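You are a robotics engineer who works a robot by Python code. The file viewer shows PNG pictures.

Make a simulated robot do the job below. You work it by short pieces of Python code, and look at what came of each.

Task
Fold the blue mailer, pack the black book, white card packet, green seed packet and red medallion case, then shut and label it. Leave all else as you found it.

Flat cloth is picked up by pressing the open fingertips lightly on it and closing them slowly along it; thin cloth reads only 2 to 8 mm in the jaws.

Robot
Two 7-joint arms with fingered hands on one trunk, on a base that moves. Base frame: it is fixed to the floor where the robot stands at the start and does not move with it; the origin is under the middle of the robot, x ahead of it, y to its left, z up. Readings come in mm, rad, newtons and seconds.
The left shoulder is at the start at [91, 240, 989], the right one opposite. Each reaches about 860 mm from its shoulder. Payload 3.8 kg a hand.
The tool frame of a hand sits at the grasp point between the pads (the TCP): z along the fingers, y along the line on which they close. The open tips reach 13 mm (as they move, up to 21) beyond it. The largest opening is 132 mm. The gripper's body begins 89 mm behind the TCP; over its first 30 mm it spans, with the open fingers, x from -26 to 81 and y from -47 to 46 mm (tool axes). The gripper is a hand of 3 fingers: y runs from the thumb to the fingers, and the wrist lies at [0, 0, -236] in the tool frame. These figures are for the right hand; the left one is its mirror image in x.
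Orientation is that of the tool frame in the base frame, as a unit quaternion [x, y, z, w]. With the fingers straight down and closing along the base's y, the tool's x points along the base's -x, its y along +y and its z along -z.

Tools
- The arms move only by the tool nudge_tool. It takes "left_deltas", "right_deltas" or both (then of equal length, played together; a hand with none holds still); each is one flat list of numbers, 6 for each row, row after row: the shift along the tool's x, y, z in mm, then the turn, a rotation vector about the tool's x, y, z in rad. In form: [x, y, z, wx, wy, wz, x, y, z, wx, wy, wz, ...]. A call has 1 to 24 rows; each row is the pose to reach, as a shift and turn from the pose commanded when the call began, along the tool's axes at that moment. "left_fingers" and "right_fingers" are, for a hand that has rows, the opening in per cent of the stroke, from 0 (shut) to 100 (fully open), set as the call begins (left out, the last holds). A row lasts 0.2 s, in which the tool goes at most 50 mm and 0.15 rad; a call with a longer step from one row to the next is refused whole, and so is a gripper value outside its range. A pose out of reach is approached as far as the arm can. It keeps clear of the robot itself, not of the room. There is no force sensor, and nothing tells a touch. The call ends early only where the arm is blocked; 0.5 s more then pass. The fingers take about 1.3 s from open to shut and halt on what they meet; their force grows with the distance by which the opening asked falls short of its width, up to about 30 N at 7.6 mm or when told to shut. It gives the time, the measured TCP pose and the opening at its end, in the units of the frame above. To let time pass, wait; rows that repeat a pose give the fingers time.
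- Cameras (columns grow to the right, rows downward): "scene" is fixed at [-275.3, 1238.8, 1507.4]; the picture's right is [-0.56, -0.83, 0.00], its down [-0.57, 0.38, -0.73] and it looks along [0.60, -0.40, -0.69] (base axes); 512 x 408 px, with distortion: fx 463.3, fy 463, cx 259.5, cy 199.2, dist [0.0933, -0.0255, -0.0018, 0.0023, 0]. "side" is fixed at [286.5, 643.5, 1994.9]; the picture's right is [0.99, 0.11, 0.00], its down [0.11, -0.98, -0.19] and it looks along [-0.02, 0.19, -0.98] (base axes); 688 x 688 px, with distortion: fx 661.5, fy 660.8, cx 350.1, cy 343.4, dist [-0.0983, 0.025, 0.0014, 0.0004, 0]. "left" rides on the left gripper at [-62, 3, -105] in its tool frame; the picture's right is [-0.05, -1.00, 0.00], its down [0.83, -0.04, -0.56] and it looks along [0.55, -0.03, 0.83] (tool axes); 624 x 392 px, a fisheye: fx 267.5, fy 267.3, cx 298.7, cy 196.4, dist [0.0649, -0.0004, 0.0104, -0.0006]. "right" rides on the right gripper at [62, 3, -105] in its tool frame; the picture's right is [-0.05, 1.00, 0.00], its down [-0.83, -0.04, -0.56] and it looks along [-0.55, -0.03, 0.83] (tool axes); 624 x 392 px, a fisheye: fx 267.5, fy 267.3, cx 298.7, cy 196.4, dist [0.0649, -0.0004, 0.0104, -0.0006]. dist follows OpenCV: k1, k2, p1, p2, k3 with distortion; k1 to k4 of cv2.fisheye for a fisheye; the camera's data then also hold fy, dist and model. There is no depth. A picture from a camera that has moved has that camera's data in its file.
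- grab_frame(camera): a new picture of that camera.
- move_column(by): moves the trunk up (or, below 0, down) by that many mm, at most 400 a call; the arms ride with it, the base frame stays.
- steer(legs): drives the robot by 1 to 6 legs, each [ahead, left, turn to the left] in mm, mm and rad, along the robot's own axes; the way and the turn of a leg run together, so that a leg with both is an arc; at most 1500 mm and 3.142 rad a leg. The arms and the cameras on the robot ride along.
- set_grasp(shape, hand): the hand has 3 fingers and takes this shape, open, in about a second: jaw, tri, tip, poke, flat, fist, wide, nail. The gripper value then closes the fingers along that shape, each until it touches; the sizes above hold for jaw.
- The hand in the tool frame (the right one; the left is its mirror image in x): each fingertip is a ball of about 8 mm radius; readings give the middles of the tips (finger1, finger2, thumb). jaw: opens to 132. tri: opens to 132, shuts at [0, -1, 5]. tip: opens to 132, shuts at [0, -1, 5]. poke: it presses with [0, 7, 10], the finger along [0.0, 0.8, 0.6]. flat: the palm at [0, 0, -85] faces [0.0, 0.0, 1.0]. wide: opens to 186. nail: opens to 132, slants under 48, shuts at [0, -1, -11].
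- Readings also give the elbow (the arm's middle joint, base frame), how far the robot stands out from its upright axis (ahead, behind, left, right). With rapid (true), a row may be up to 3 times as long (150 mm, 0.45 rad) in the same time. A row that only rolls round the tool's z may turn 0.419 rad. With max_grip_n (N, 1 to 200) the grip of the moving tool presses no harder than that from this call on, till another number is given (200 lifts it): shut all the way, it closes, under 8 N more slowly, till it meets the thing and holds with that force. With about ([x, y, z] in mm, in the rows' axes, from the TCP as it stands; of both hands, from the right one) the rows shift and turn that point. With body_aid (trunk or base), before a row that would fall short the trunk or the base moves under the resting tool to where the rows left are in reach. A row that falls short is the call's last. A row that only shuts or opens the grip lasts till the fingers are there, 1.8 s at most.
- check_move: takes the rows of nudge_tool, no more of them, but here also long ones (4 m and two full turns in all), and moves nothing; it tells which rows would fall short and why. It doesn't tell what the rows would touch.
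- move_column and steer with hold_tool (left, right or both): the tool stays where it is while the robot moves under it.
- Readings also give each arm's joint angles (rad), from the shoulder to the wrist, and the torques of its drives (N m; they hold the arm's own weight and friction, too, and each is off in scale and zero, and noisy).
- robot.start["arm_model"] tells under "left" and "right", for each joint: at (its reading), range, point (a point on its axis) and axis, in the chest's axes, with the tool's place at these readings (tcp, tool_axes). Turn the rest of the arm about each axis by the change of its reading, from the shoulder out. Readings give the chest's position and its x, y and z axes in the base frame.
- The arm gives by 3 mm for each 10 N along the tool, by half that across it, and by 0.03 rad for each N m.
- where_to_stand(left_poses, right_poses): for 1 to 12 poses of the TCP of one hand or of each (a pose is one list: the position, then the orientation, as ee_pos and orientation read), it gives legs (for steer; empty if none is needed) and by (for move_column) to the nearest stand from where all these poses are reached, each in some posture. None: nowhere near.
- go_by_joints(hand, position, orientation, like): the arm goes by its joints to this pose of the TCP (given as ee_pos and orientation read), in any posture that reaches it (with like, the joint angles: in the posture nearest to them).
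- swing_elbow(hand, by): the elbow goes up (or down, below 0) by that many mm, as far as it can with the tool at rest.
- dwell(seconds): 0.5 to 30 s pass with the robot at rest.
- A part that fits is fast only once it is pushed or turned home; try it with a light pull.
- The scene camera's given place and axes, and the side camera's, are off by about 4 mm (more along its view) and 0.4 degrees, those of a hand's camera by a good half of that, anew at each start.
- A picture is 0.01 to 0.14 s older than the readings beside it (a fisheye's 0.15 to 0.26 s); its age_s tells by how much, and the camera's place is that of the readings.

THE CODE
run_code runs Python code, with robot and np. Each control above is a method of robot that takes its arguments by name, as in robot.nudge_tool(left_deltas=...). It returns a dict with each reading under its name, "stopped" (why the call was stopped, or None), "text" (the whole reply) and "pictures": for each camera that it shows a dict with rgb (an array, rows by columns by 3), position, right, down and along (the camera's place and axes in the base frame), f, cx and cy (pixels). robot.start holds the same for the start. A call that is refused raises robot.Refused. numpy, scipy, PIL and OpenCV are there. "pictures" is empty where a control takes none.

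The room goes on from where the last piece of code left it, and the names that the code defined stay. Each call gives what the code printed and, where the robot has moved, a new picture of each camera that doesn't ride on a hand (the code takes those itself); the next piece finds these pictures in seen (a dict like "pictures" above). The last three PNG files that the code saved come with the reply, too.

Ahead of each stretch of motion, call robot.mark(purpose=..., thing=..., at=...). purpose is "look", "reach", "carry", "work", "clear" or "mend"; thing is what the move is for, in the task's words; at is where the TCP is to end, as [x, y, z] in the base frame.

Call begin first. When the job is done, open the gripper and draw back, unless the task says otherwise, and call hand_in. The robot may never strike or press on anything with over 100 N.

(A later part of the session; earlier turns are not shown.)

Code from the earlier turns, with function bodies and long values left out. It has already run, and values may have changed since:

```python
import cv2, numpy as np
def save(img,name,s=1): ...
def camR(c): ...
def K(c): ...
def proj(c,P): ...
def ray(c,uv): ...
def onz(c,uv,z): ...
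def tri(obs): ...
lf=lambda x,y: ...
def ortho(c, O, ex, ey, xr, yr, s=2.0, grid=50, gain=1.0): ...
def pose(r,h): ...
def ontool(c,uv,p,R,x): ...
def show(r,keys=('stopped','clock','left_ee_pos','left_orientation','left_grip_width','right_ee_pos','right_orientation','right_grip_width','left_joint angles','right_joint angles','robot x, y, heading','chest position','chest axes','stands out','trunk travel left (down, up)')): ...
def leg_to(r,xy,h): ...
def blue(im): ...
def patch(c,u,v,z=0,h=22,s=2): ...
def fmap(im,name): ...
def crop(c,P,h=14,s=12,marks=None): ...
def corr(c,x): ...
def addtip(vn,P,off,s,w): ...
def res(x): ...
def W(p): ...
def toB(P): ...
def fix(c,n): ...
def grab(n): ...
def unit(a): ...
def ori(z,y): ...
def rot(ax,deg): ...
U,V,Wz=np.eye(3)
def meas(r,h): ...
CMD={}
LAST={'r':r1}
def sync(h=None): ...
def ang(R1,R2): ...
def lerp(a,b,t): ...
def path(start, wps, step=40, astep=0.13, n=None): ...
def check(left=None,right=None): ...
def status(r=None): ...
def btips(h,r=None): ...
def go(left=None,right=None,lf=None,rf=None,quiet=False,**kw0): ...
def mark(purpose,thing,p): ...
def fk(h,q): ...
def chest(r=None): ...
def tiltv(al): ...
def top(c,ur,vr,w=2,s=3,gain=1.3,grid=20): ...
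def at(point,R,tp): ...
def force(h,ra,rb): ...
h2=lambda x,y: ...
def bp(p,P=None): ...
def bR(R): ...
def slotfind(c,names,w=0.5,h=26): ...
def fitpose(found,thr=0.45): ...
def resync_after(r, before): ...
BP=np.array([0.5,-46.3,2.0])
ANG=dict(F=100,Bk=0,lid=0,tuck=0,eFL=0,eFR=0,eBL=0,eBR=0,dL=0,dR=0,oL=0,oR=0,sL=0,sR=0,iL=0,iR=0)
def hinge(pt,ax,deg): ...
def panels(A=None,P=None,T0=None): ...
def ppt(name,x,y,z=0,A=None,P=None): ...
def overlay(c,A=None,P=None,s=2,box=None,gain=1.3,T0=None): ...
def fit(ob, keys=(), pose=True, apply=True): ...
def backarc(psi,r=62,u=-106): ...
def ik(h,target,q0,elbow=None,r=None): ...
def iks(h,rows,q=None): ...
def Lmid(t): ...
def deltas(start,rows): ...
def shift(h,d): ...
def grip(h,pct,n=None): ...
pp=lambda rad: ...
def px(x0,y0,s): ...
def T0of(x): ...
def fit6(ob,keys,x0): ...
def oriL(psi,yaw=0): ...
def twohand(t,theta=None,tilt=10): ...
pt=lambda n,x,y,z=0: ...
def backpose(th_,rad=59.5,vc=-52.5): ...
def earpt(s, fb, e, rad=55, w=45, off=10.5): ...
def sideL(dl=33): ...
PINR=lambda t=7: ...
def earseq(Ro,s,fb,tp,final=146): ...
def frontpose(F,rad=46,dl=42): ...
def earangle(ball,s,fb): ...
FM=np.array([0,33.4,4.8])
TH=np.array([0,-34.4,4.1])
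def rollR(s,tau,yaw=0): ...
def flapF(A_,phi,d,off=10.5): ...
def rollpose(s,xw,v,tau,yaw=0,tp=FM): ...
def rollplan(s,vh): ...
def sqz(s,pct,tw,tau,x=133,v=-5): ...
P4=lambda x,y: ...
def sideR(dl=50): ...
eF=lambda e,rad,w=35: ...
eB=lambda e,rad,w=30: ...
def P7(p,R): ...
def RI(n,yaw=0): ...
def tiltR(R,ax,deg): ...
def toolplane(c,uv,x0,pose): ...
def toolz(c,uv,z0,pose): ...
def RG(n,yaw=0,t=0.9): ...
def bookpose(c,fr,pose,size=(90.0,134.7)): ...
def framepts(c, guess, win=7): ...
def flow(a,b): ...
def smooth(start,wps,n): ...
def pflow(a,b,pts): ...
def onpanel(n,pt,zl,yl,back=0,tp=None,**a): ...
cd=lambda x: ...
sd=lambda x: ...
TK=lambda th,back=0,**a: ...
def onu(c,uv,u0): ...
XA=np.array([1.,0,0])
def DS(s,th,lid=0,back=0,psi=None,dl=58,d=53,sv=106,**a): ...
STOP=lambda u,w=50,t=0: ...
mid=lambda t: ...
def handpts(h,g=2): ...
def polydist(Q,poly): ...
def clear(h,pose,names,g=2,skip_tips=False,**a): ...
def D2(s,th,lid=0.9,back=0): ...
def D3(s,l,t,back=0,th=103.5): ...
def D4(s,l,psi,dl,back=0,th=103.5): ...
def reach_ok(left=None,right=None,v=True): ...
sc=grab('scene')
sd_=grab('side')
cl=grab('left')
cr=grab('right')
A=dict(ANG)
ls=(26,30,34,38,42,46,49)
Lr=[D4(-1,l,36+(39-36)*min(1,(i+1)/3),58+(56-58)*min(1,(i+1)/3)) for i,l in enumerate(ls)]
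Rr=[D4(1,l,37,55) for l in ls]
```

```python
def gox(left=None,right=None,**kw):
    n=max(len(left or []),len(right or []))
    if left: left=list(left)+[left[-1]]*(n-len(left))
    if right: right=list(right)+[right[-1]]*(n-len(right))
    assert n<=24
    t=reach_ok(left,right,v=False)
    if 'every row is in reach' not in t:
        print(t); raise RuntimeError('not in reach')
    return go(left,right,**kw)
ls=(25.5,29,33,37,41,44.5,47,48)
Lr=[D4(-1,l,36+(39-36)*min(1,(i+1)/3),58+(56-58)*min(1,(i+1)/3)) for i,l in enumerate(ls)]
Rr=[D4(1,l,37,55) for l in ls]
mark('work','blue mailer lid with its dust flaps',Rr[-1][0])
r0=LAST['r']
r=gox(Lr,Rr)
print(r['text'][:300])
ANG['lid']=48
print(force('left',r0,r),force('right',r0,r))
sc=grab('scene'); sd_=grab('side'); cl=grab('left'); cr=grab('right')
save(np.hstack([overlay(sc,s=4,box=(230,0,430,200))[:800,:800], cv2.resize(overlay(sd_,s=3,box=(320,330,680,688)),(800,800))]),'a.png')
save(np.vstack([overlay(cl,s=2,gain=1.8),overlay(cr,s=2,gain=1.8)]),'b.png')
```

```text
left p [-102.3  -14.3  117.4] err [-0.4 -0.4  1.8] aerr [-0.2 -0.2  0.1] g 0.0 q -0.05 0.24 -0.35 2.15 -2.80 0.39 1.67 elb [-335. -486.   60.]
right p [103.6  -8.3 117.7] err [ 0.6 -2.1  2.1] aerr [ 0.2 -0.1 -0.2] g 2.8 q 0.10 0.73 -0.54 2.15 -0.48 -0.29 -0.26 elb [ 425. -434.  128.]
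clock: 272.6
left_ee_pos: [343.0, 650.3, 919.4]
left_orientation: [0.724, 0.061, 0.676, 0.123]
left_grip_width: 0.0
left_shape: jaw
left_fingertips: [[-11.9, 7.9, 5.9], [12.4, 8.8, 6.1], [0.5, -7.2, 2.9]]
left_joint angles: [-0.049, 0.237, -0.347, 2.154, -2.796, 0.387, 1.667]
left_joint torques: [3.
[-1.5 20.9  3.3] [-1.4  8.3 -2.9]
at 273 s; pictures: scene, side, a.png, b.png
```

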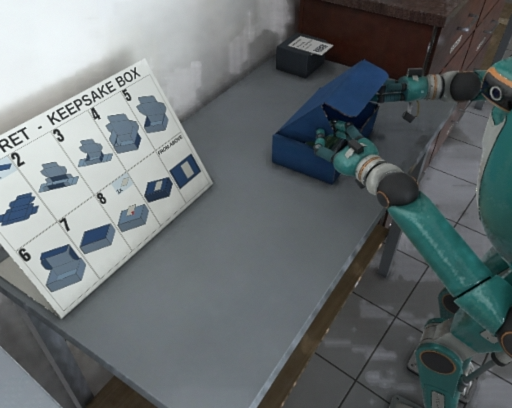

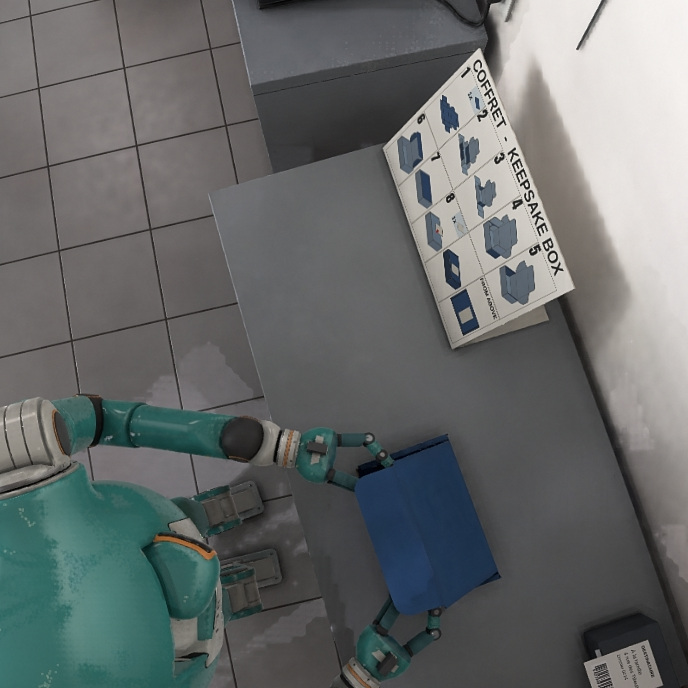

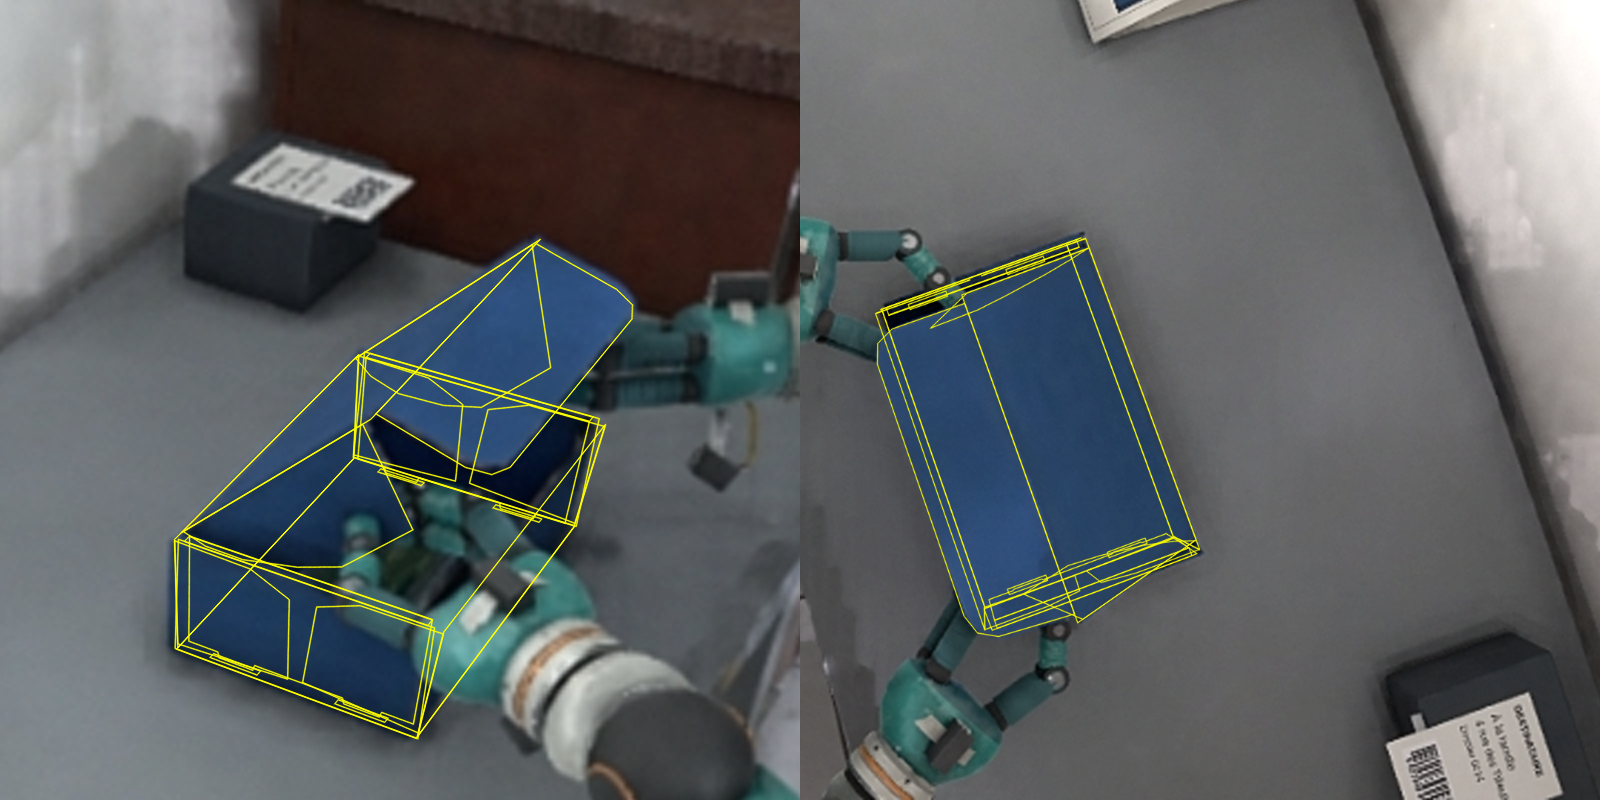

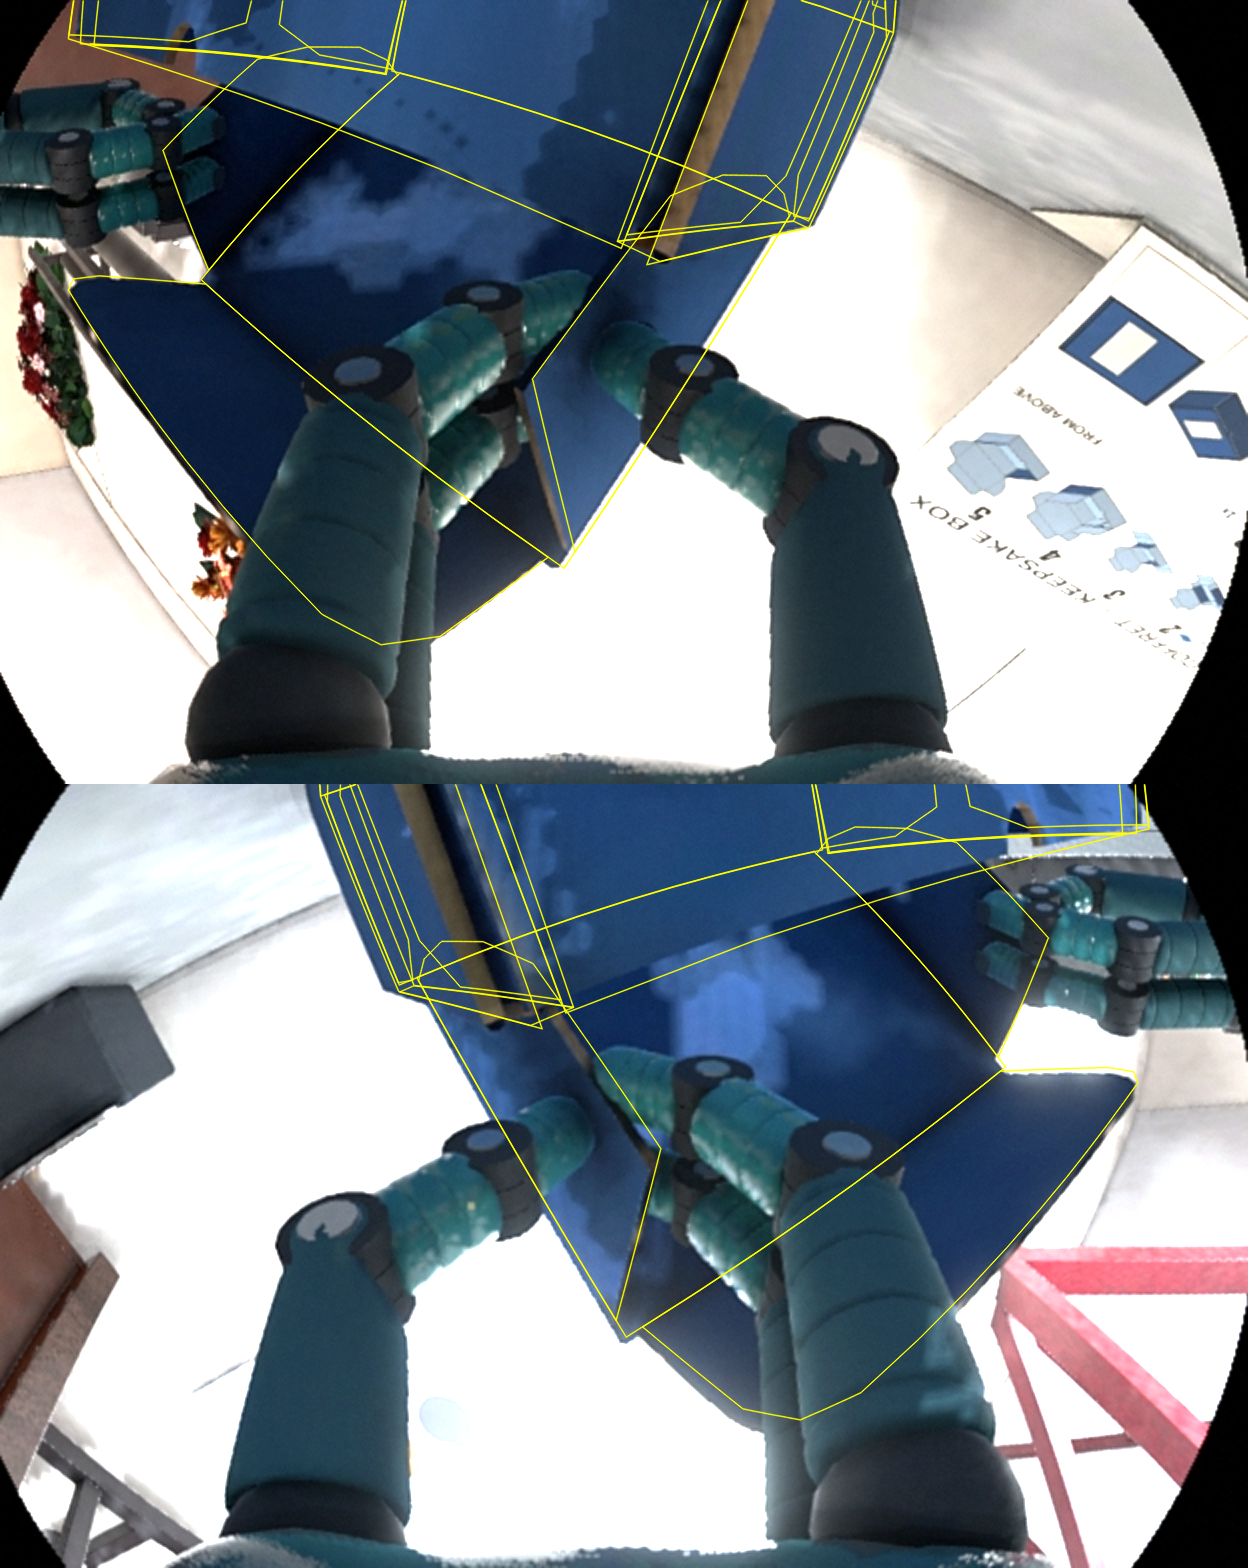

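```python
from scipy.optimize import brentq
def lidgeo(al,th):
    A=dict(ANG); A.update(lid=180-ANG['Bk']-al,tuck=th); pn=panels(A,np.zeros(3))
    TL,TT=pn['lid'][0],pn['tuck'][0]
    return A,TL,TT
def CAGE(al,th,r=44,u=18,lift=0,fm=None,tm=None,verbose=False):
    fm=FM if fm is None else fm; tm=TH if tm is None else tm
    A,TL,TT=lidgeo(al,th)
    Pf=(TT@[u,312+r,-9.2,1])[:3]
    L=np.linalg.norm(fm-tm)
    f=lambda s: np.linalg.norm((TL@[u,157+s,-9.2,1])[:3]-Pf)-L
    s=brentq(f,40,160); Pt=(TL@[u,157+s,-9.2,1])[:3]
    y=unit(Pf-Pt); z=np.cross(U,y); R=ori(z,y)
    d=fm-tm; R=R@rot(XA,-np.degrees(np.arctan2(d[2],d[1])))
    p=Pf-R@fm-lift*R[:,2]
    if verbose: print(al,th,'s',round(s),'Pf',Pf,'Pt',Pt,'tip',(TT@[u,384,0,1])[:3],'z',R[:,2])
    return bp(p),bR(R)
for al,th in ((45,61),(41,70),(35,85),(31,100),(27,103),(21,102)):
    P=CAGE(al,th,verbose=True)
    print('   ',P[0],clear('left',P,['lid','tuck','F'],g=52,skip_tips=True,lid=180-ANG['Bk']-al,tuck=th))
print((panels(P=np.zeros(3))['F'][0]@[0,-157.5,0,1])[:3])
for b in (0,15,30,45,60):
    print(b,clear('left',D4(-1,48,39,56,back=b),['F','sL','tuck','dL'],g=52,dL=90),clear('right',D4(1,48,37,55,back=b),['F','sR','tuck','dR'],g=30,dR=90))
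```

```text
45 61 s 132 Pf [ 18.  -71.2 184.2] Pt [ 18.   -3.7 177.8] tip [ 18.  -95.5 167.6] z [ 0.  -0.1 -1. ]
    [ 19.4 -13.9 185.5] {'lid': (12, [0, -39, -9]), 'tuck': (15, [12, 43, -9]), 'F': (110, [12, 43, -9]), 'table': 183}
41 70 s 130 Pf [ 18.  -76.7 166.3] Pt [ 18.   -9.  170.3] tip [ 18.  -96.7 144.7] z [ 0.  0. -1.]
    [ 19.6 -20.  172.7] {'lid': (11, [0, -39, -9]), 'tuck': (15, [12, 43, -9]), 'F': (91, [12, 43, -9]), 'table': 172}
35 85 s 125 Pf [ 18. -79. 139.] Pt [ 18.  -13.7 157. ] tip [ 18.  -90.  111.6] z [ 0.   0.3 -1. ]
    [ 19.8 -24.4 152.2] {'lid': (11, [0, -39, -9]), 'tuck': (15, [12, 43, -9]), 'F': (62, [12, 43, -9]), 'table': 142}
31 100 s 116 Pf [ 18.  -74.  119.9] Pt [ 18.  -11.1 145.3] tip [ 18.  -75.4  90.5] z [ 0.   0.4 -0.9]
    [ 19.7 -21.1 136.6] {'lid': (10, [0, -39, -9]), 'tuck': (15, [12, 43, -9]), 'F': (41, [12, 43, -9]), 'table': 122}
27 103 s 113 Pf [ 18.  -74.4 107.8] Pt [ 18.  -13.5 137.5] tip [ 18.  -72.3  78.4] z [ 0.   0.4 -0.9]
    [ 19.7 -22.8 126.4] {'lid': (10, [0, -39, -9]), 'tuck': (15, [12, 43, -9]), 'F': (28, [12, 43, -9]), 'table': 109}
21 102 s 114 Pf [ 18.  -77.4  91.4] Pt [ 18.  -19.9 127.3] tip [ 18.  -72.7  62.3] z [ 0.   0.5 -0.9]
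    [ 19.9 -27.9 112.9] {'lid': (10, [0, -39, -9]), 'tuck': (15, [12, 43, -9]), 'F': (11, [12, 43, -9]), 'table': 91}
[  0.  -85.   78.3]
0 {'F': (28, [-12, 49, -30]), 'sL': (18, [0, -34, 5]), 'tuck': (12, [12, 53, -45]), 'dL': (7, [0, -34, 5]), 'table': 41} {'F': (26, [12, 43, -30]), 'sR': (19, [0, -28, -5]), 'tuck': (14, [-12, 48, -45]), 'dR': (-3, [0, -23, 5]), 'table': 41}
15 {'F': (28, [-12, 46, -14]), 'sL': (22, [0, -34, 5]), 'tuck': (13, [12, 51, -37]), 'dL': (15, [0, -34, 5]), 'table': 42} {'F': (26, [12, 40, -22]), 'sR': (22, [0, -23, 5]), 'tuck': (15, [-12, 45, -37]), 'dR': (4, [0, -23, 5]), 'table': 41}
30 {'F': (28, [-12, 40, -5]), 'sL': (27, [0, -34, 5]), 'tuck': (15, [12, 48, -22]), 'dL': (22, [0, -34, 5]), 'table': 43} {'F': (25, [12, 30, -5]), 'sR': (24, [0, -23, 5]), 'tuck': (17, [-12, 40, -22]), 'dR': (11, [0, -23, 5]), 'table': 42}
45 {'F': (28, [-12, 34, 5]), 'sL': (33, [0, -34, 5]), 'tuck': (17, [12, 46, -14]), 'dL': (29, [12, 34, 5]), 'table': 44} {'F': (24, [12, 23, 5]), 'sR': (27, [12, 23, 5]), 'tuck': (19, [-12, 37, -14]), 'dR': (20, [0, -23, 5]), 'table': 43}
60 {'F': (31, [-12, 34, 5]), 'sL': (36, [-12, 34, 5]), 'tuck': (21, [12, 37, 0]), 'dL': (39, [12, 34, 5]), 'table': 45} {'F': (26, [12, 23, 5]), 'sR': (29, [12, 23, 5]), 'tuck': (24, [-12, 30, -5]), 'dR': (31, [0, -23, 5]), 'table': 44}
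at 273 s; pictures: none, as the robot has not moved
```

```python
P0=CMD['left']; Pc=CAGE(45,61,u=10)
Pb=D4(-1,48,39,56,back=48)
def mid(t,p): return (np.array(p,float),lerp(P0,Pc,t)[1])
wps=[Pb,mid(0.2,(-160,-62,140)),mid(0.5,(-160,-45,205)),mid(0.8,(-90,-22,236)),mid(1,Pc[0]+[-8,0,32]),CAGE(45,61,u=10,lift=2)]
rowsL=smooth(P0,wps,18)
prev=P0
for P in rowsL:
    c=clear('left',P,['F','sL','tuck','dL','lid'],g=52,dL=90)
    print(np.round(P[0]),round(np.linalg.norm(P[0]-prev[0])),round(ang(P[1],prev[1]),3),{k:(v[0] if k!='table' else v) for k,v in c.items()}); prev=P
print(ang(P0[1],Pc[1]))
t=reach_ok(rowsL)
iks('left',rowsL[2::3])
```

```text
[-105.  -20.  116.] 7 0.0 {'F': 28, 'sL': 20, 'tuck': 12, 'dL': 11, 'lid': 43, 'table': 42}
[-113.  -33.  117.] 15 0.0 {'F': 28, 'sL': 25, 'tuck': 13, 'dL': 19, 'lid': 52, 'table': 43}
[-125.  -50.  120.] 21 0.02 {'F': 29, 'sL': 34, 'tuck': 14, 'dL': 26, 'lid': 61, 'table': 48}
[-140.  -59.  127.] 18 0.143 {'F': 35, 'sL': 36, 'tuck': 16, 'dL': 32, 'lid': 66, 'table': 66}
[-153.  -61.  136.] 16 0.154 {'F': 43, 'sL': 44, 'tuck': 21, 'dL': 40, 'lid': 67, 'table': 88}
[-160.  -59.  150.] 15 0.159 {'F': 56, 'sL': 57, 'tuck': 21, 'dL': 48, 'lid': 64, 'table': 117}
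[-160.  -55.  167.] 17 0.154 {'F': 71, 'sL': 71, 'tuck': 19, 'dL': 52, 'lid': 58, 'table': 149}
[-160.  -50.  185.] 18 0.159 {'F': 88, 'sL': 88, 'tuck': 24, 'dL': 56, 'lid': 55, 'table': 166}
[-157.  -46.  201.] 17 0.154 {'F': 104, 'sL': 103, 'tuck': 32, 'dL': 56, 'lid': 54, 'table': 181}
[-145.  -40.  212.] 18 0.154 {'F': 113, 'sL': 112, 'tuck': 33, 'dL': 45, 'lid': 43, 'table': 193}
[-126.  -34.  220.] 22 0.159 {'F': 121, 'sL': 120, 'tuck': 31, 'dL': 33, 'lid': 30, 'table': 202}
[-107.  -28.  228.] 21 0.154 {'F': 131, 'sL': 130, 'tuck': 31, 'dL': 33, 'lid': 30, 'table': 212}
[-83. -22. 232.] 25 0.159 {'F': 137, 'sL': 138, 'tuck': 35, 'dL': 43, 'lid': 35, 'table': 218}
[-49. -19. 228.] 34 0.154 {'F': 135, 'sL': 145, 'tuck': 31, 'dL': 63, 'lid': 31, 'table': 215}
[-16. -16. 219.] 34 0.143 {'F': 130, 'sL': 153, 'tuck': 23, 'dL': 91, 'lid': 23, 'table': 205}
[  1. -15. 204.] 23 0.075 {'F': 116, 'sL': 152, 'tuck': 14, 'dL': 105, 'lid': 12, 'table': 190}
[  9. -14. 192.] 14 0.0 {'F': 105, 'sL': 148, 'tuck': 7, 'dL': 109, 'lid': 4, 'table': 178}
[ 11. -14. 187.] 6 0.0 {'F': 100, 'sL': 147, 'tuck': 2, 'dL': 111, 'lid': 1, 'table': 173}
1.940308244875238
every row is in reach
left fingertips at the last pose, as now bent (base frame): [[375.0, 553.0, 985.0], [384.0, 531.0, 985.0], [394.0, 549.0, 986.0]]
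left [-125.  -50.  120.] -0.17 0.28 -0.31 2.26 -2.66 0.40 1.54 err 0.0 elbow [-347. -527.   71.]
left [-160.  -59.  150.] 0.07 0.72 -0.18 2.43 -2.36 0.86 1.65 err 0.0 elbow [-473. -440.  128.]
left [-157.  -46.  201.] 0.60 1.02 -0.29 2.32 -1.90 1.24 1.67 err 0.0 elbow [-517. -299.  239.]
left [-107.  -28.  228.] 1.18 0.89 -0.65 2.00 -1.66 1.59 1.57 err 0.0 elbow [-443. -177.  321.]
left [-16. -16. 219.] 1.58 0.52 -1.00 1.48 -1.56 1.78 1.36 err 0.0 elbow [-297. -114.  383.]
left [ 11. -14. 187.] 1.65 0.43 -1.16 1.35 -1.51 1.70 1.30 err 0.0 elbow [-261. -111.  393.]
at 273 s; pictures: scene, side
```

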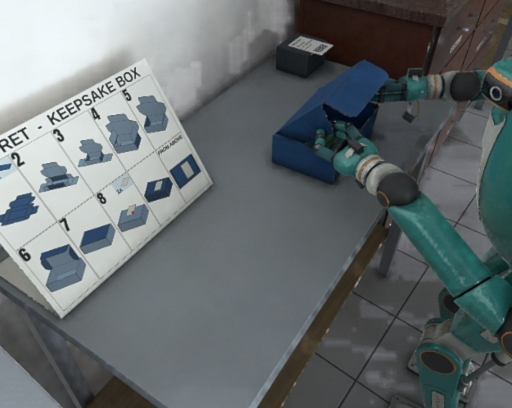

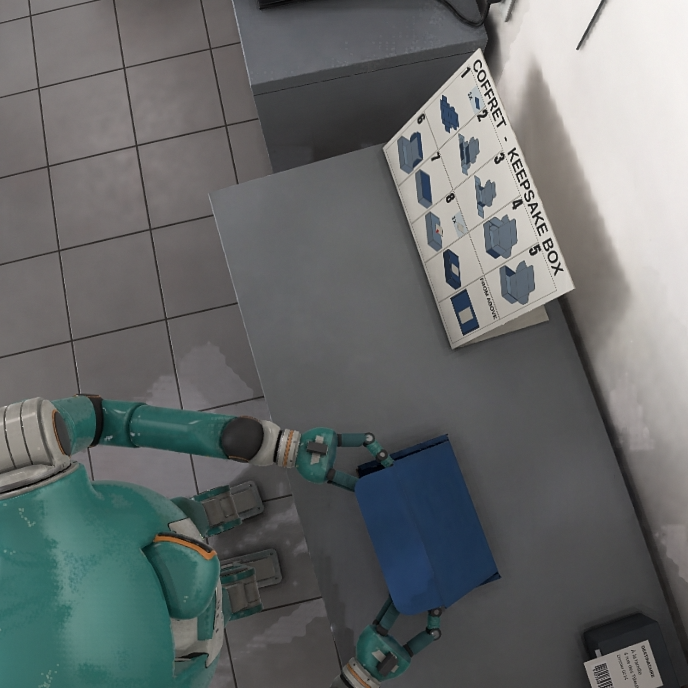

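```python
wps[-1]=CAGE(45,61,u=10,lift=3)
rowsL=smooth(P0,wps,20)
print(max(ang(a[1],b[1]) for a,b in zip([P0]+rowsL,rowsL)))
mark('clear','left dust flap of the blue mailer',Pb[0])
grip('left',42)
mark('reach','front edge of the blue mailer lid',rowsL[-1][0])
r=gox(rowsL,None)
print(r['left_fingertips'])
ANG['dL']=90
sc=grab('scene'); sd_=grab('side'); cl=grab('left'); cr=grab('right')
save(np.hstack([overlay(sc,s=4,box=(230,0,430,200))[:800,:800], cv2.resize(overlay(sd_,s=3,box=(320,330,680,688)),(800,800))]),'a.png')
save(np.vstack([overlay(cl,s=2,gain=1.5),overlay(cr,s=2,gain=1.5)]),'b.png')
```

```text
0.14261813139845403
grip left None 55.8 [[-12.0, 34.9, 5.0], [11.4, 35.7, 5.2], [-0.1, -37.0, 3.7]] 274.4
left p [ 10.  -13.  187.3] err [-1.4  1.  -1.2] aerr [-0.2  0.  -0.2] g 55.4 q 1.61 0.41 -1.09 1.35 -1.56 1.75 1.29 elb [-261. -112.  383.]
right p [104.1  -8.5 117. ] err [ 1.  -2.3  1.4] aerr [-0.1 -0.1 -0.2] g 0.1 q 0.10 0.74 -0.54 2.15 -0.48 -0.29 -0.26 elb [ 423. -433.  128.]
[[-11.4, 36.1, 4.9], [11.4, 35.7, 5.2], [-0.1, -37.0, 3.7]]
at 279 s; pictures: scene, side, a.png, b.png
```

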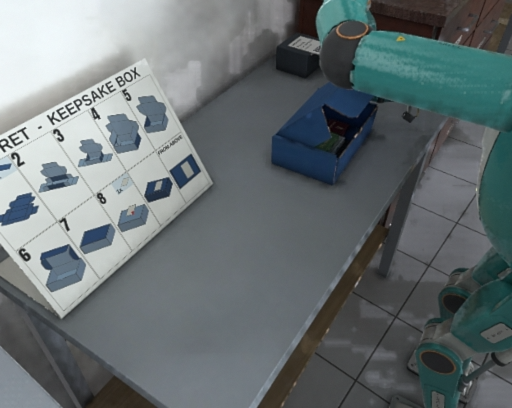

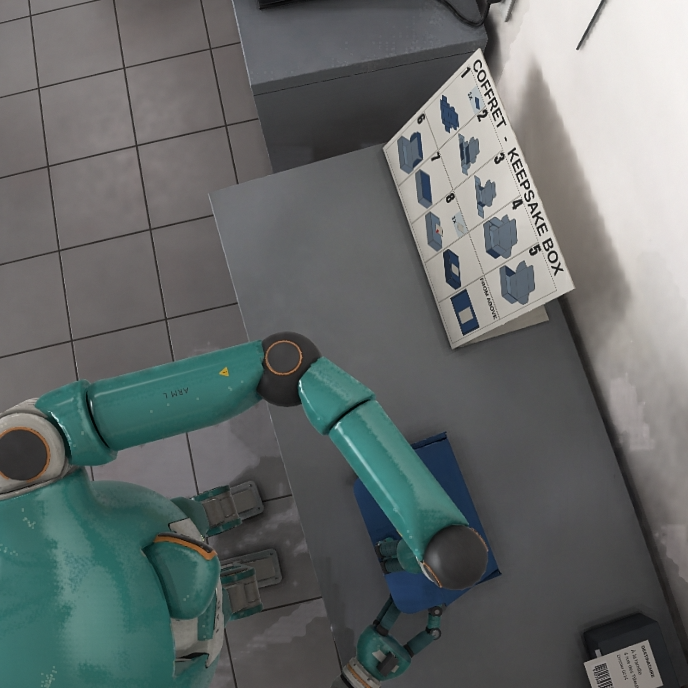

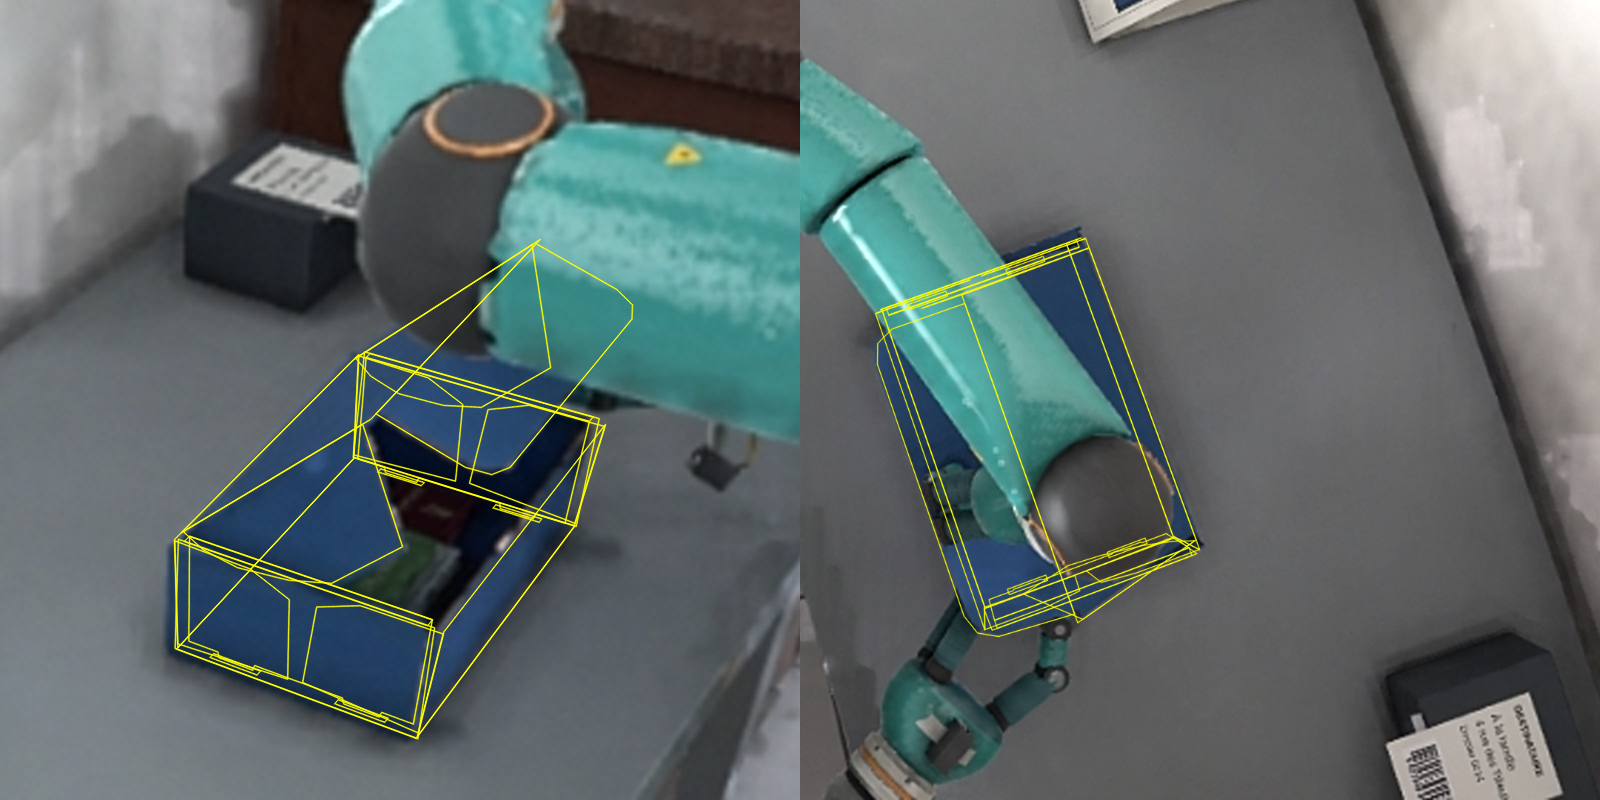

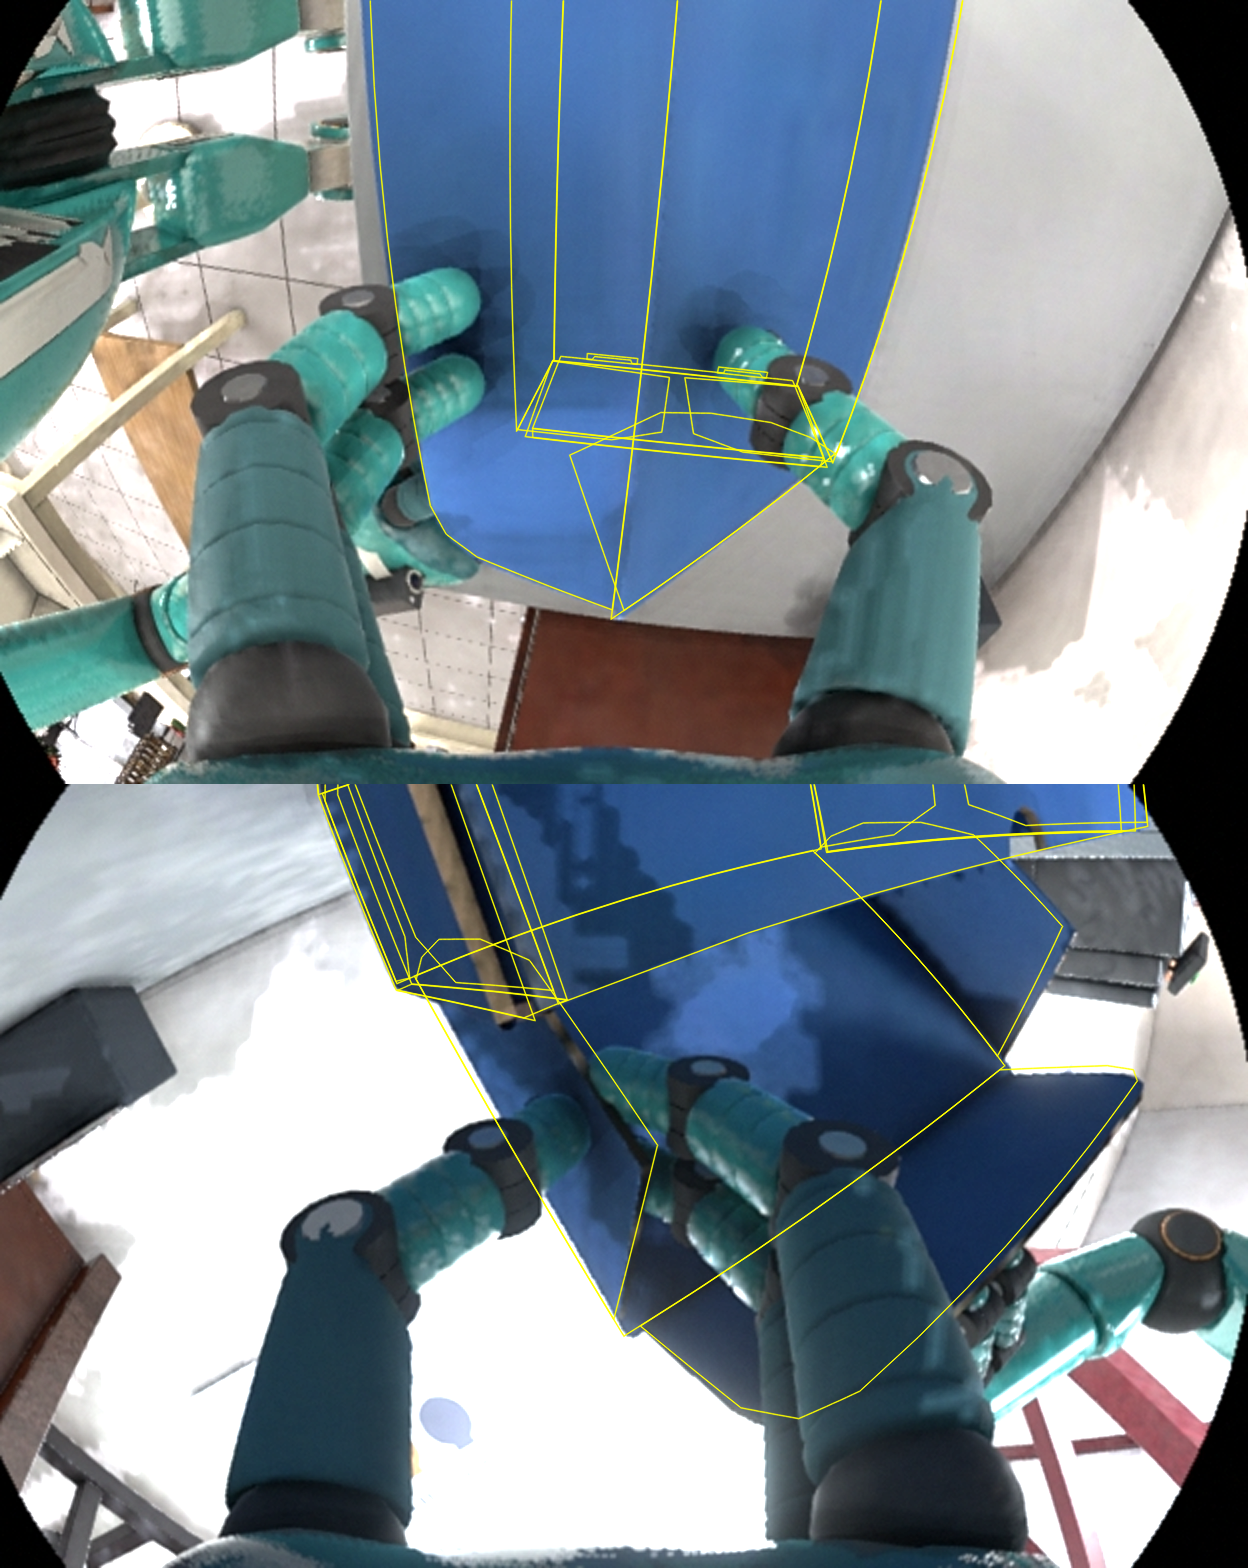

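```python
FM=np.array([0,35.9,5.0]); TH=np.array([0,-37.0,3.7])
def STOPR(u,v,w,t=50,e=0):
    R=ori((-sd(t),0,-cd(t)),(-cd(t),0,sd(t))); R=rot(Wz,e)@R
    return bp([u,v,w]),bR(R)
for v in (102,104,106,108):
    print(v,clear('right',STOPR(62,v,37),['Bk','lid','dR','oR','sR'],g=40,dR=90))
Ps=STOPR(62,106,37)
P0=CMD['right']; Pb=D4(1,48,37,55,back=45)
def midr(t,p): return (np.array(p,float),lerp(P0,Ps,t)[1])
wps=[Pb,midr(0.15,(172,-40,122)),midr(0.5,(185,50,110)),midr(0.85,(155,140,75)),midr(1,Ps[0]+[35,18,10]),Ps]
rowsR=smooth(P0,wps,17)
prev=P0
for P in rowsR:
    c=clear('right',P,['F','sR','oR','tuck','dR','lid','Bk'],g=40,dR=90)
    print(np.round(P[0]),round(np.linalg.norm(P[0]-prev[0])),round(ang(P[1],prev[1]),3),{k:(v[0] if k!='table' else v) for k,v in c.items()}); prev=P
t=reach_ok(None,rowsR)
iks('right',rowsR[1::3])
def hh(PL,PR,gl=56,gr=40):
    a=handpts('left',gl); b=handpts('right',gr); A=a[:,:3]@PL[1].T+PL[0]; Bq=b[:,:3]@PR[1].T+PR[0]
    return round(float((np.linalg.norm(A[:,None]-Bq[None],axis=2)-a[:,3][:,None]-b[:,3][None]).min()))
print([hh(CMD['left'],P) for P in rowsR])
print([hh(CAGE(al,th,u=10),Ps) for al,th in ((45,61),(35,85),(27,100),(21,100))])
```

```text
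102 {'Bk': (-4, [12, 41, -14]), 'lid': (-4, [12, 41, -14]), 'dR': (15, [68, 3, -113]), 'oR': (10, [0, -49, -37]), 'sR': (14, [0, 0, -105]), 'table': 6}
104 {'Bk': (-2, [12, 41, -14]), 'lid': (-2, [12, 41, -14]), 'dR': (15, [68, 3, -113]), 'oR': (12, [0, -49, -37]), 'sR': (15, [0, 0, -105]), 'table': 6}
106 {'Bk': (0, [12, 41, -14]), 'lid': (0, [12, 41, -14]), 'dR': (15, [68, 3, -113]), 'oR': (14, [0, 0, -105]), 'sR': (17, [0, 0, -105]), 'table': 6}
108 {'Bk': (2, [12, 41, -14]), 'lid': (2, [12, 41, -14]), 'dR': (15, [68, 3, -113]), 'oR': (15, [0, 0, -105]), 'sR': (18, [0, 0, -105]), 'table': 6}
[106. -11. 116.] 5 0.0 {'F': 27, 'sR': 20, 'oR': 20, 'tuck': 14, 'dR': 4, 'lid': 42, 'Bk': 99, 'table': 41}
[114. -24. 117.] 15 0.0 {'F': 26, 'sR': 23, 'oR': 23, 'tuck': 15, 'dR': 12, 'lid': 50, 'Bk': 113, 'table': 42}
[129. -38. 118.] 21 0.008 {'F': 26, 'sR': 28, 'oR': 31, 'tuck': 17, 'dR': 19, 'lid': 60, 'Bk': 130, 'table': 44}
[153. -42. 120.] 25 0.12 {'F': 30, 'sR': 28, 'oR': 28, 'tuck': 23, 'dR': 22, 'lid': 61, 'Bk': 141, 'table': 59}
[171. -31. 121.] 21 0.128 {'F': 38, 'sR': 35, 'oR': 35, 'tuck': 34, 'dR': 26, 'lid': 59, 'Bk': 139, 'table': 73}
[177.  -8. 118.] 23 0.133 {'F': 49, 'sR': 37, 'oR': 37, 'tuck': 42, 'dR': 26, 'lid': 50, 'Bk': 123, 'table': 84}
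[180.  15. 115.] 24 0.128 {'F': 62, 'sR': 40, 'oR': 40, 'tuck': 50, 'dR': 30, 'lid': 44, 'Bk': 107, 'table': 92}
[183.  38. 111.] 24 0.128 {'F': 80, 'sR': 42, 'oR': 42, 'tuck': 58, 'dR': 35, 'lid': 41, 'Bk': 91, 'table': 87}
[181.  61. 105.] 24 0.128 {'F': 98, 'sR': 39, 'oR': 39, 'tuck': 63, 'dR': 35, 'lid': 38, 'Bk': 70, 'table': 79}
[174.  84.  97.] 26 0.128 {'F': 116, 'sR': 30, 'oR': 30, 'tuck': 70, 'dR': 29, 'lid': 30, 'Bk': 48, 'table': 69}
[166. 108.  88.] 26 0.128 {'F': 129, 'sR': 21, 'oR': 21, 'tuck': 87, 'dR': 23, 'lid': 23, 'Bk': 29, 'table': 59}
[156. 130.  78.] 27 0.133 {'F': 143, 'sR': 13, 'oR': 11, 'tuck': 109, 'dR': 18, 'lid': 18, 'Bk': 13, 'table': 48}
[132. 143.  65.] 30 0.125 {'F': 145, 'sR': 16, 'oR': 13, 'tuck': 120, 'dR': 11, 'lid': 10, 'Bk': 10, 'table': 34}
[ 99. 145.  51.] 36 0.114 {'F': 138, 'sR': 30, 'oR': 29, 'tuck': 109, 'dR': 25, 'lid': 13, 'Bk': 13, 'table': 20}
[ 76. 140.  42.] 25 0.021 {'F': 125, 'sR': 33, 'oR': 22, 'tuck': 98, 'dR': 29, 'lid': 8, 'Bk': 8, 'table': 11}
[ 63. 133.  38.] 16 0.0 {'F': 115, 'sR': 21, 'oR': 17, 'tuck': 91, 'dR': 20, 'lid': 2, 'Bk': 2, 'table': 7}
[ 58. 131.  37.] 5 0.0 {'F': 112, 'sR': 17, 'oR': 14, 'tuck': 89, 'dR': 15, 'lid': 0, 'Bk': 0, 'table': 6}
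every row is in reach
right fingertips at the last pose, as now bent (base frame): [[525.0, 562.0, 841.0], [546.0, 573.0, 843.0], [540.0, 557.0, 830.0]]
right [114. -24. 117.] 0.04 0.75 -0.51 2.18 -0.50 -0.26 -0.25 err 0.0 elbow [ 431. -452.  131.]
right [171. -31. 121.] 0.10 1.17 -0.51 2.24 -0.17 -0.23 -0.06 err 0.0 elbow [ 510. -427.  235.]
right [183.  38. 111.] 1.04 1.43 -1.40 1.96 0.11 0.03 0.35 err 0.0 elbow [ 508. -295.  374.]
right [166. 108.  88.] 1.47 1.13 -1.82 1.39 -0.13 0.55 1.00 err 0.0 elbow [ 433. -195.  395.]
right [ 99. 145.  51.] 1.41 0.58 -1.76 0.49 -0.21 1.22 1.28 err 0.1 elbow [ 290. -130.  315.]
right [ 58. 131.  37.] 1.40 0.57 -1.69 0.62 -0.30 1.10 1.36 err 0.0 elbow [ 289. -130.  312.]
[57, 62, 76, 96, 111, 119, 127, 137, 140, 139, 144, 151, 147, 137, 126, 117, 114]
[109, 106, 101, 103]
at 279 s; pictures: scene, side
```

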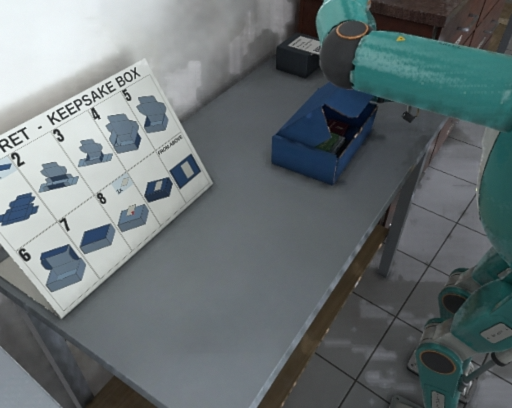

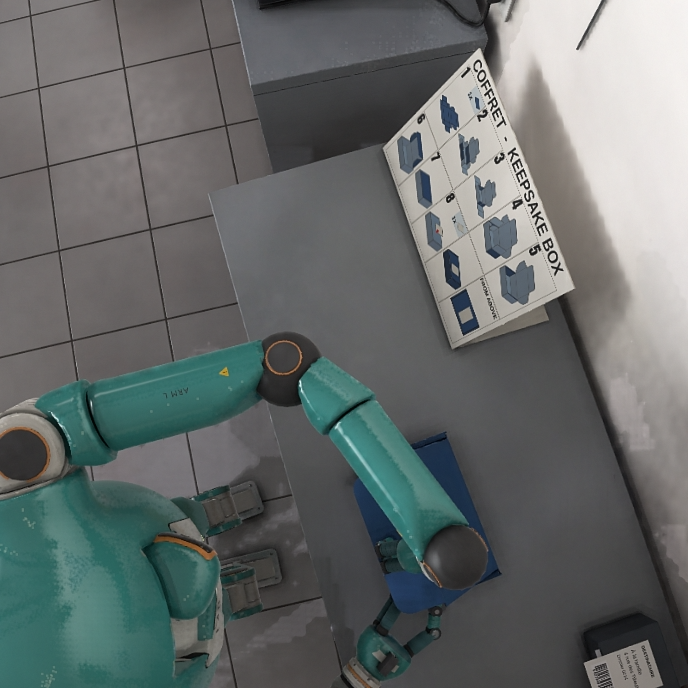

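```python
Ps=STOPR(70,107,40,t=42)
wps=[Pb,midr(0.15,(172,-40,122)),midr(0.5,(190,50,112)),midr(0.85,(168,138,80)),midr(1,Ps[0]+[38,14,12]),Ps]
rowsR=smooth(P0,wps,17)
prev=P0; mn={}
for P in rowsR:
    c=clear('right',P,['F','sR','oR','tuck','dR','lid','Bk'],g=33,dR=90)
    print(np.round(P[0]),round(ang(P[1],prev[1]),3),{k:(v[0] if k!='table' else v) for k,v in c.items()}); prev=P
assert 'every row' in reach_ok(None,rowsR)
assert max(ang(a[1],b[1]) for a,b in zip([P0]+rowsR,rowsR))<0.15
mark('clear','right dust flap of the blue mailer',Pb[0])
grip('right',25)
mark('reach','back wall of the blue mailer, as a stop',rowsR[-1][0])
r=gox(None,rowsR)
ANG['dR']=90
sc=grab('scene'); sd_=grab('side'); cl=grab('left'); cr=grab('right')
save(np.hstack([overlay(sc,s=4,box=(230,0,430,200))[:800,:800], cv2.resize(overlay(sd_,s=3,box=(320,330,680,688)),(800,800))]),'a.png')
save(np.vstack([overlay(cl,s=2,gain=1.2),overlay(cr,s=2,gain=1.3)]),'b.png')
```

```text
[106. -11. 116.] 0.0 {'F': 26, 'sR': 20, 'oR': 20, 'tuck': 14, 'dR': 1, 'lid': 41, 'Bk': 101, 'table': 41}
[114. -24. 117.] 0.0 {'F': 26, 'sR': 23, 'oR': 23, 'tuck': 16, 'dR': 9, 'lid': 50, 'Bk': 114, 'table': 42}
[129. -38. 118.] 0.008 {'F': 26, 'sR': 26, 'oR': 29, 'tuck': 18, 'dR': 16, 'lid': 59, 'Bk': 131, 'table': 44}
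[153. -42. 120.] 0.12 {'F': 29, 'sR': 27, 'oR': 27, 'tuck': 25, 'dR': 22, 'lid': 62, 'Bk': 142, 'table': 59}
[172. -30. 121.] 0.128 {'F': 39, 'sR': 35, 'oR': 35, 'tuck': 36, 'dR': 28, 'lid': 60, 'Bk': 140, 'table': 74}
[178.  -8. 118.] 0.133 {'F': 50, 'sR': 39, 'oR': 39, 'tuck': 44, 'dR': 30, 'lid': 53, 'Bk': 124, 'table': 88}
[183.  16. 116.] 0.128 {'F': 65, 'sR': 42, 'oR': 42, 'tuck': 52, 'dR': 34, 'lid': 46, 'Bk': 109, 'table': 96}
[187.  39. 113.] 0.128 {'F': 83, 'sR': 45, 'oR': 45, 'tuck': 60, 'dR': 40, 'lid': 45, 'Bk': 91, 'table': 91}
[187.  62. 107.] 0.128 {'F': 101, 'sR': 44, 'oR': 44, 'tuck': 65, 'dR': 41, 'lid': 44, 'Bk': 72, 'table': 84}
[181.  85.  99.] 0.128 {'F': 119, 'sR': 37, 'oR': 37, 'tuck': 73, 'dR': 37, 'lid': 37, 'Bk': 52, 'table': 75}
[176. 108.  91.] 0.128 {'F': 136, 'sR': 30, 'oR': 30, 'tuck': 90, 'dR': 34, 'lid': 34, 'Bk': 36, 'table': 66}
[167. 130.  82.] 0.133 {'F': 149, 'sR': 22, 'oR': 20, 'tuck': 110, 'dR': 28, 'lid': 28, 'Bk': 22, 'table': 56}
[142. 141.  69.] 0.121 {'F': 149, 'sR': 15, 'oR': 11, 'tuck': 114, 'dR': 12, 'lid': 11, 'Bk': 8, 'table': 42}
[109. 143.  55.] 0.111 {'F': 141, 'sR': 25, 'oR': 27, 'tuck': 100, 'dR': 19, 'lid': 10, 'Bk': 10, 'table': 28}
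[ 85. 139.  46.] 0.016 {'F': 128, 'sR': 38, 'oR': 22, 'tuck': 88, 'dR': 32, 'lid': 7, 'Bk': 7, 'table': 20}
[ 71. 134.  41.] 0.0 {'F': 119, 'sR': 29, 'oR': 17, 'tuck': 81, 'dR': 17, 'lid': 2, 'Bk': 2, 'table': 15}
[ 66. 132.  40.] 0.0 {'F': 117, 'sR': 25, 'oR': 15, 'tuck': 79, 'dR': 12, 'lid': 1, 'Bk': 1, 'table': 14}
every row is in reach
right fingertips at the last pose, as now bent (base frame): [[529.0, 555.0, 843.0], [550.0, 566.0, 845.0], [545.0, 549.0, 834.0]]
grip right None 34.5 [[12.4, 24.4, 5.4], [-11.0, 24.4, 4.8], [-0.4, -27.1, 3.6]] 280.3
left p [ 11.2 -13.6 188.1] err [-0.2  0.4 -0.4] aerr [-0.1 -0.1 -0.2] g 56.2 q 1.61 0.41 -1.09 1.35 -1.56 1.75 1.29 elb [-258. -111.  381.]
right p [ 67.2 132.5  42.4] err [1.3 0.2 2.4] aerr [ 0.2 -0.   0.2] g 33.5 q 1.61 0.56 -2.18 0.75 0.07 1.00 1.29 elb [ 273. -118.  368.]
at 285 s; pictures: scene, side, a.png, b.png
```

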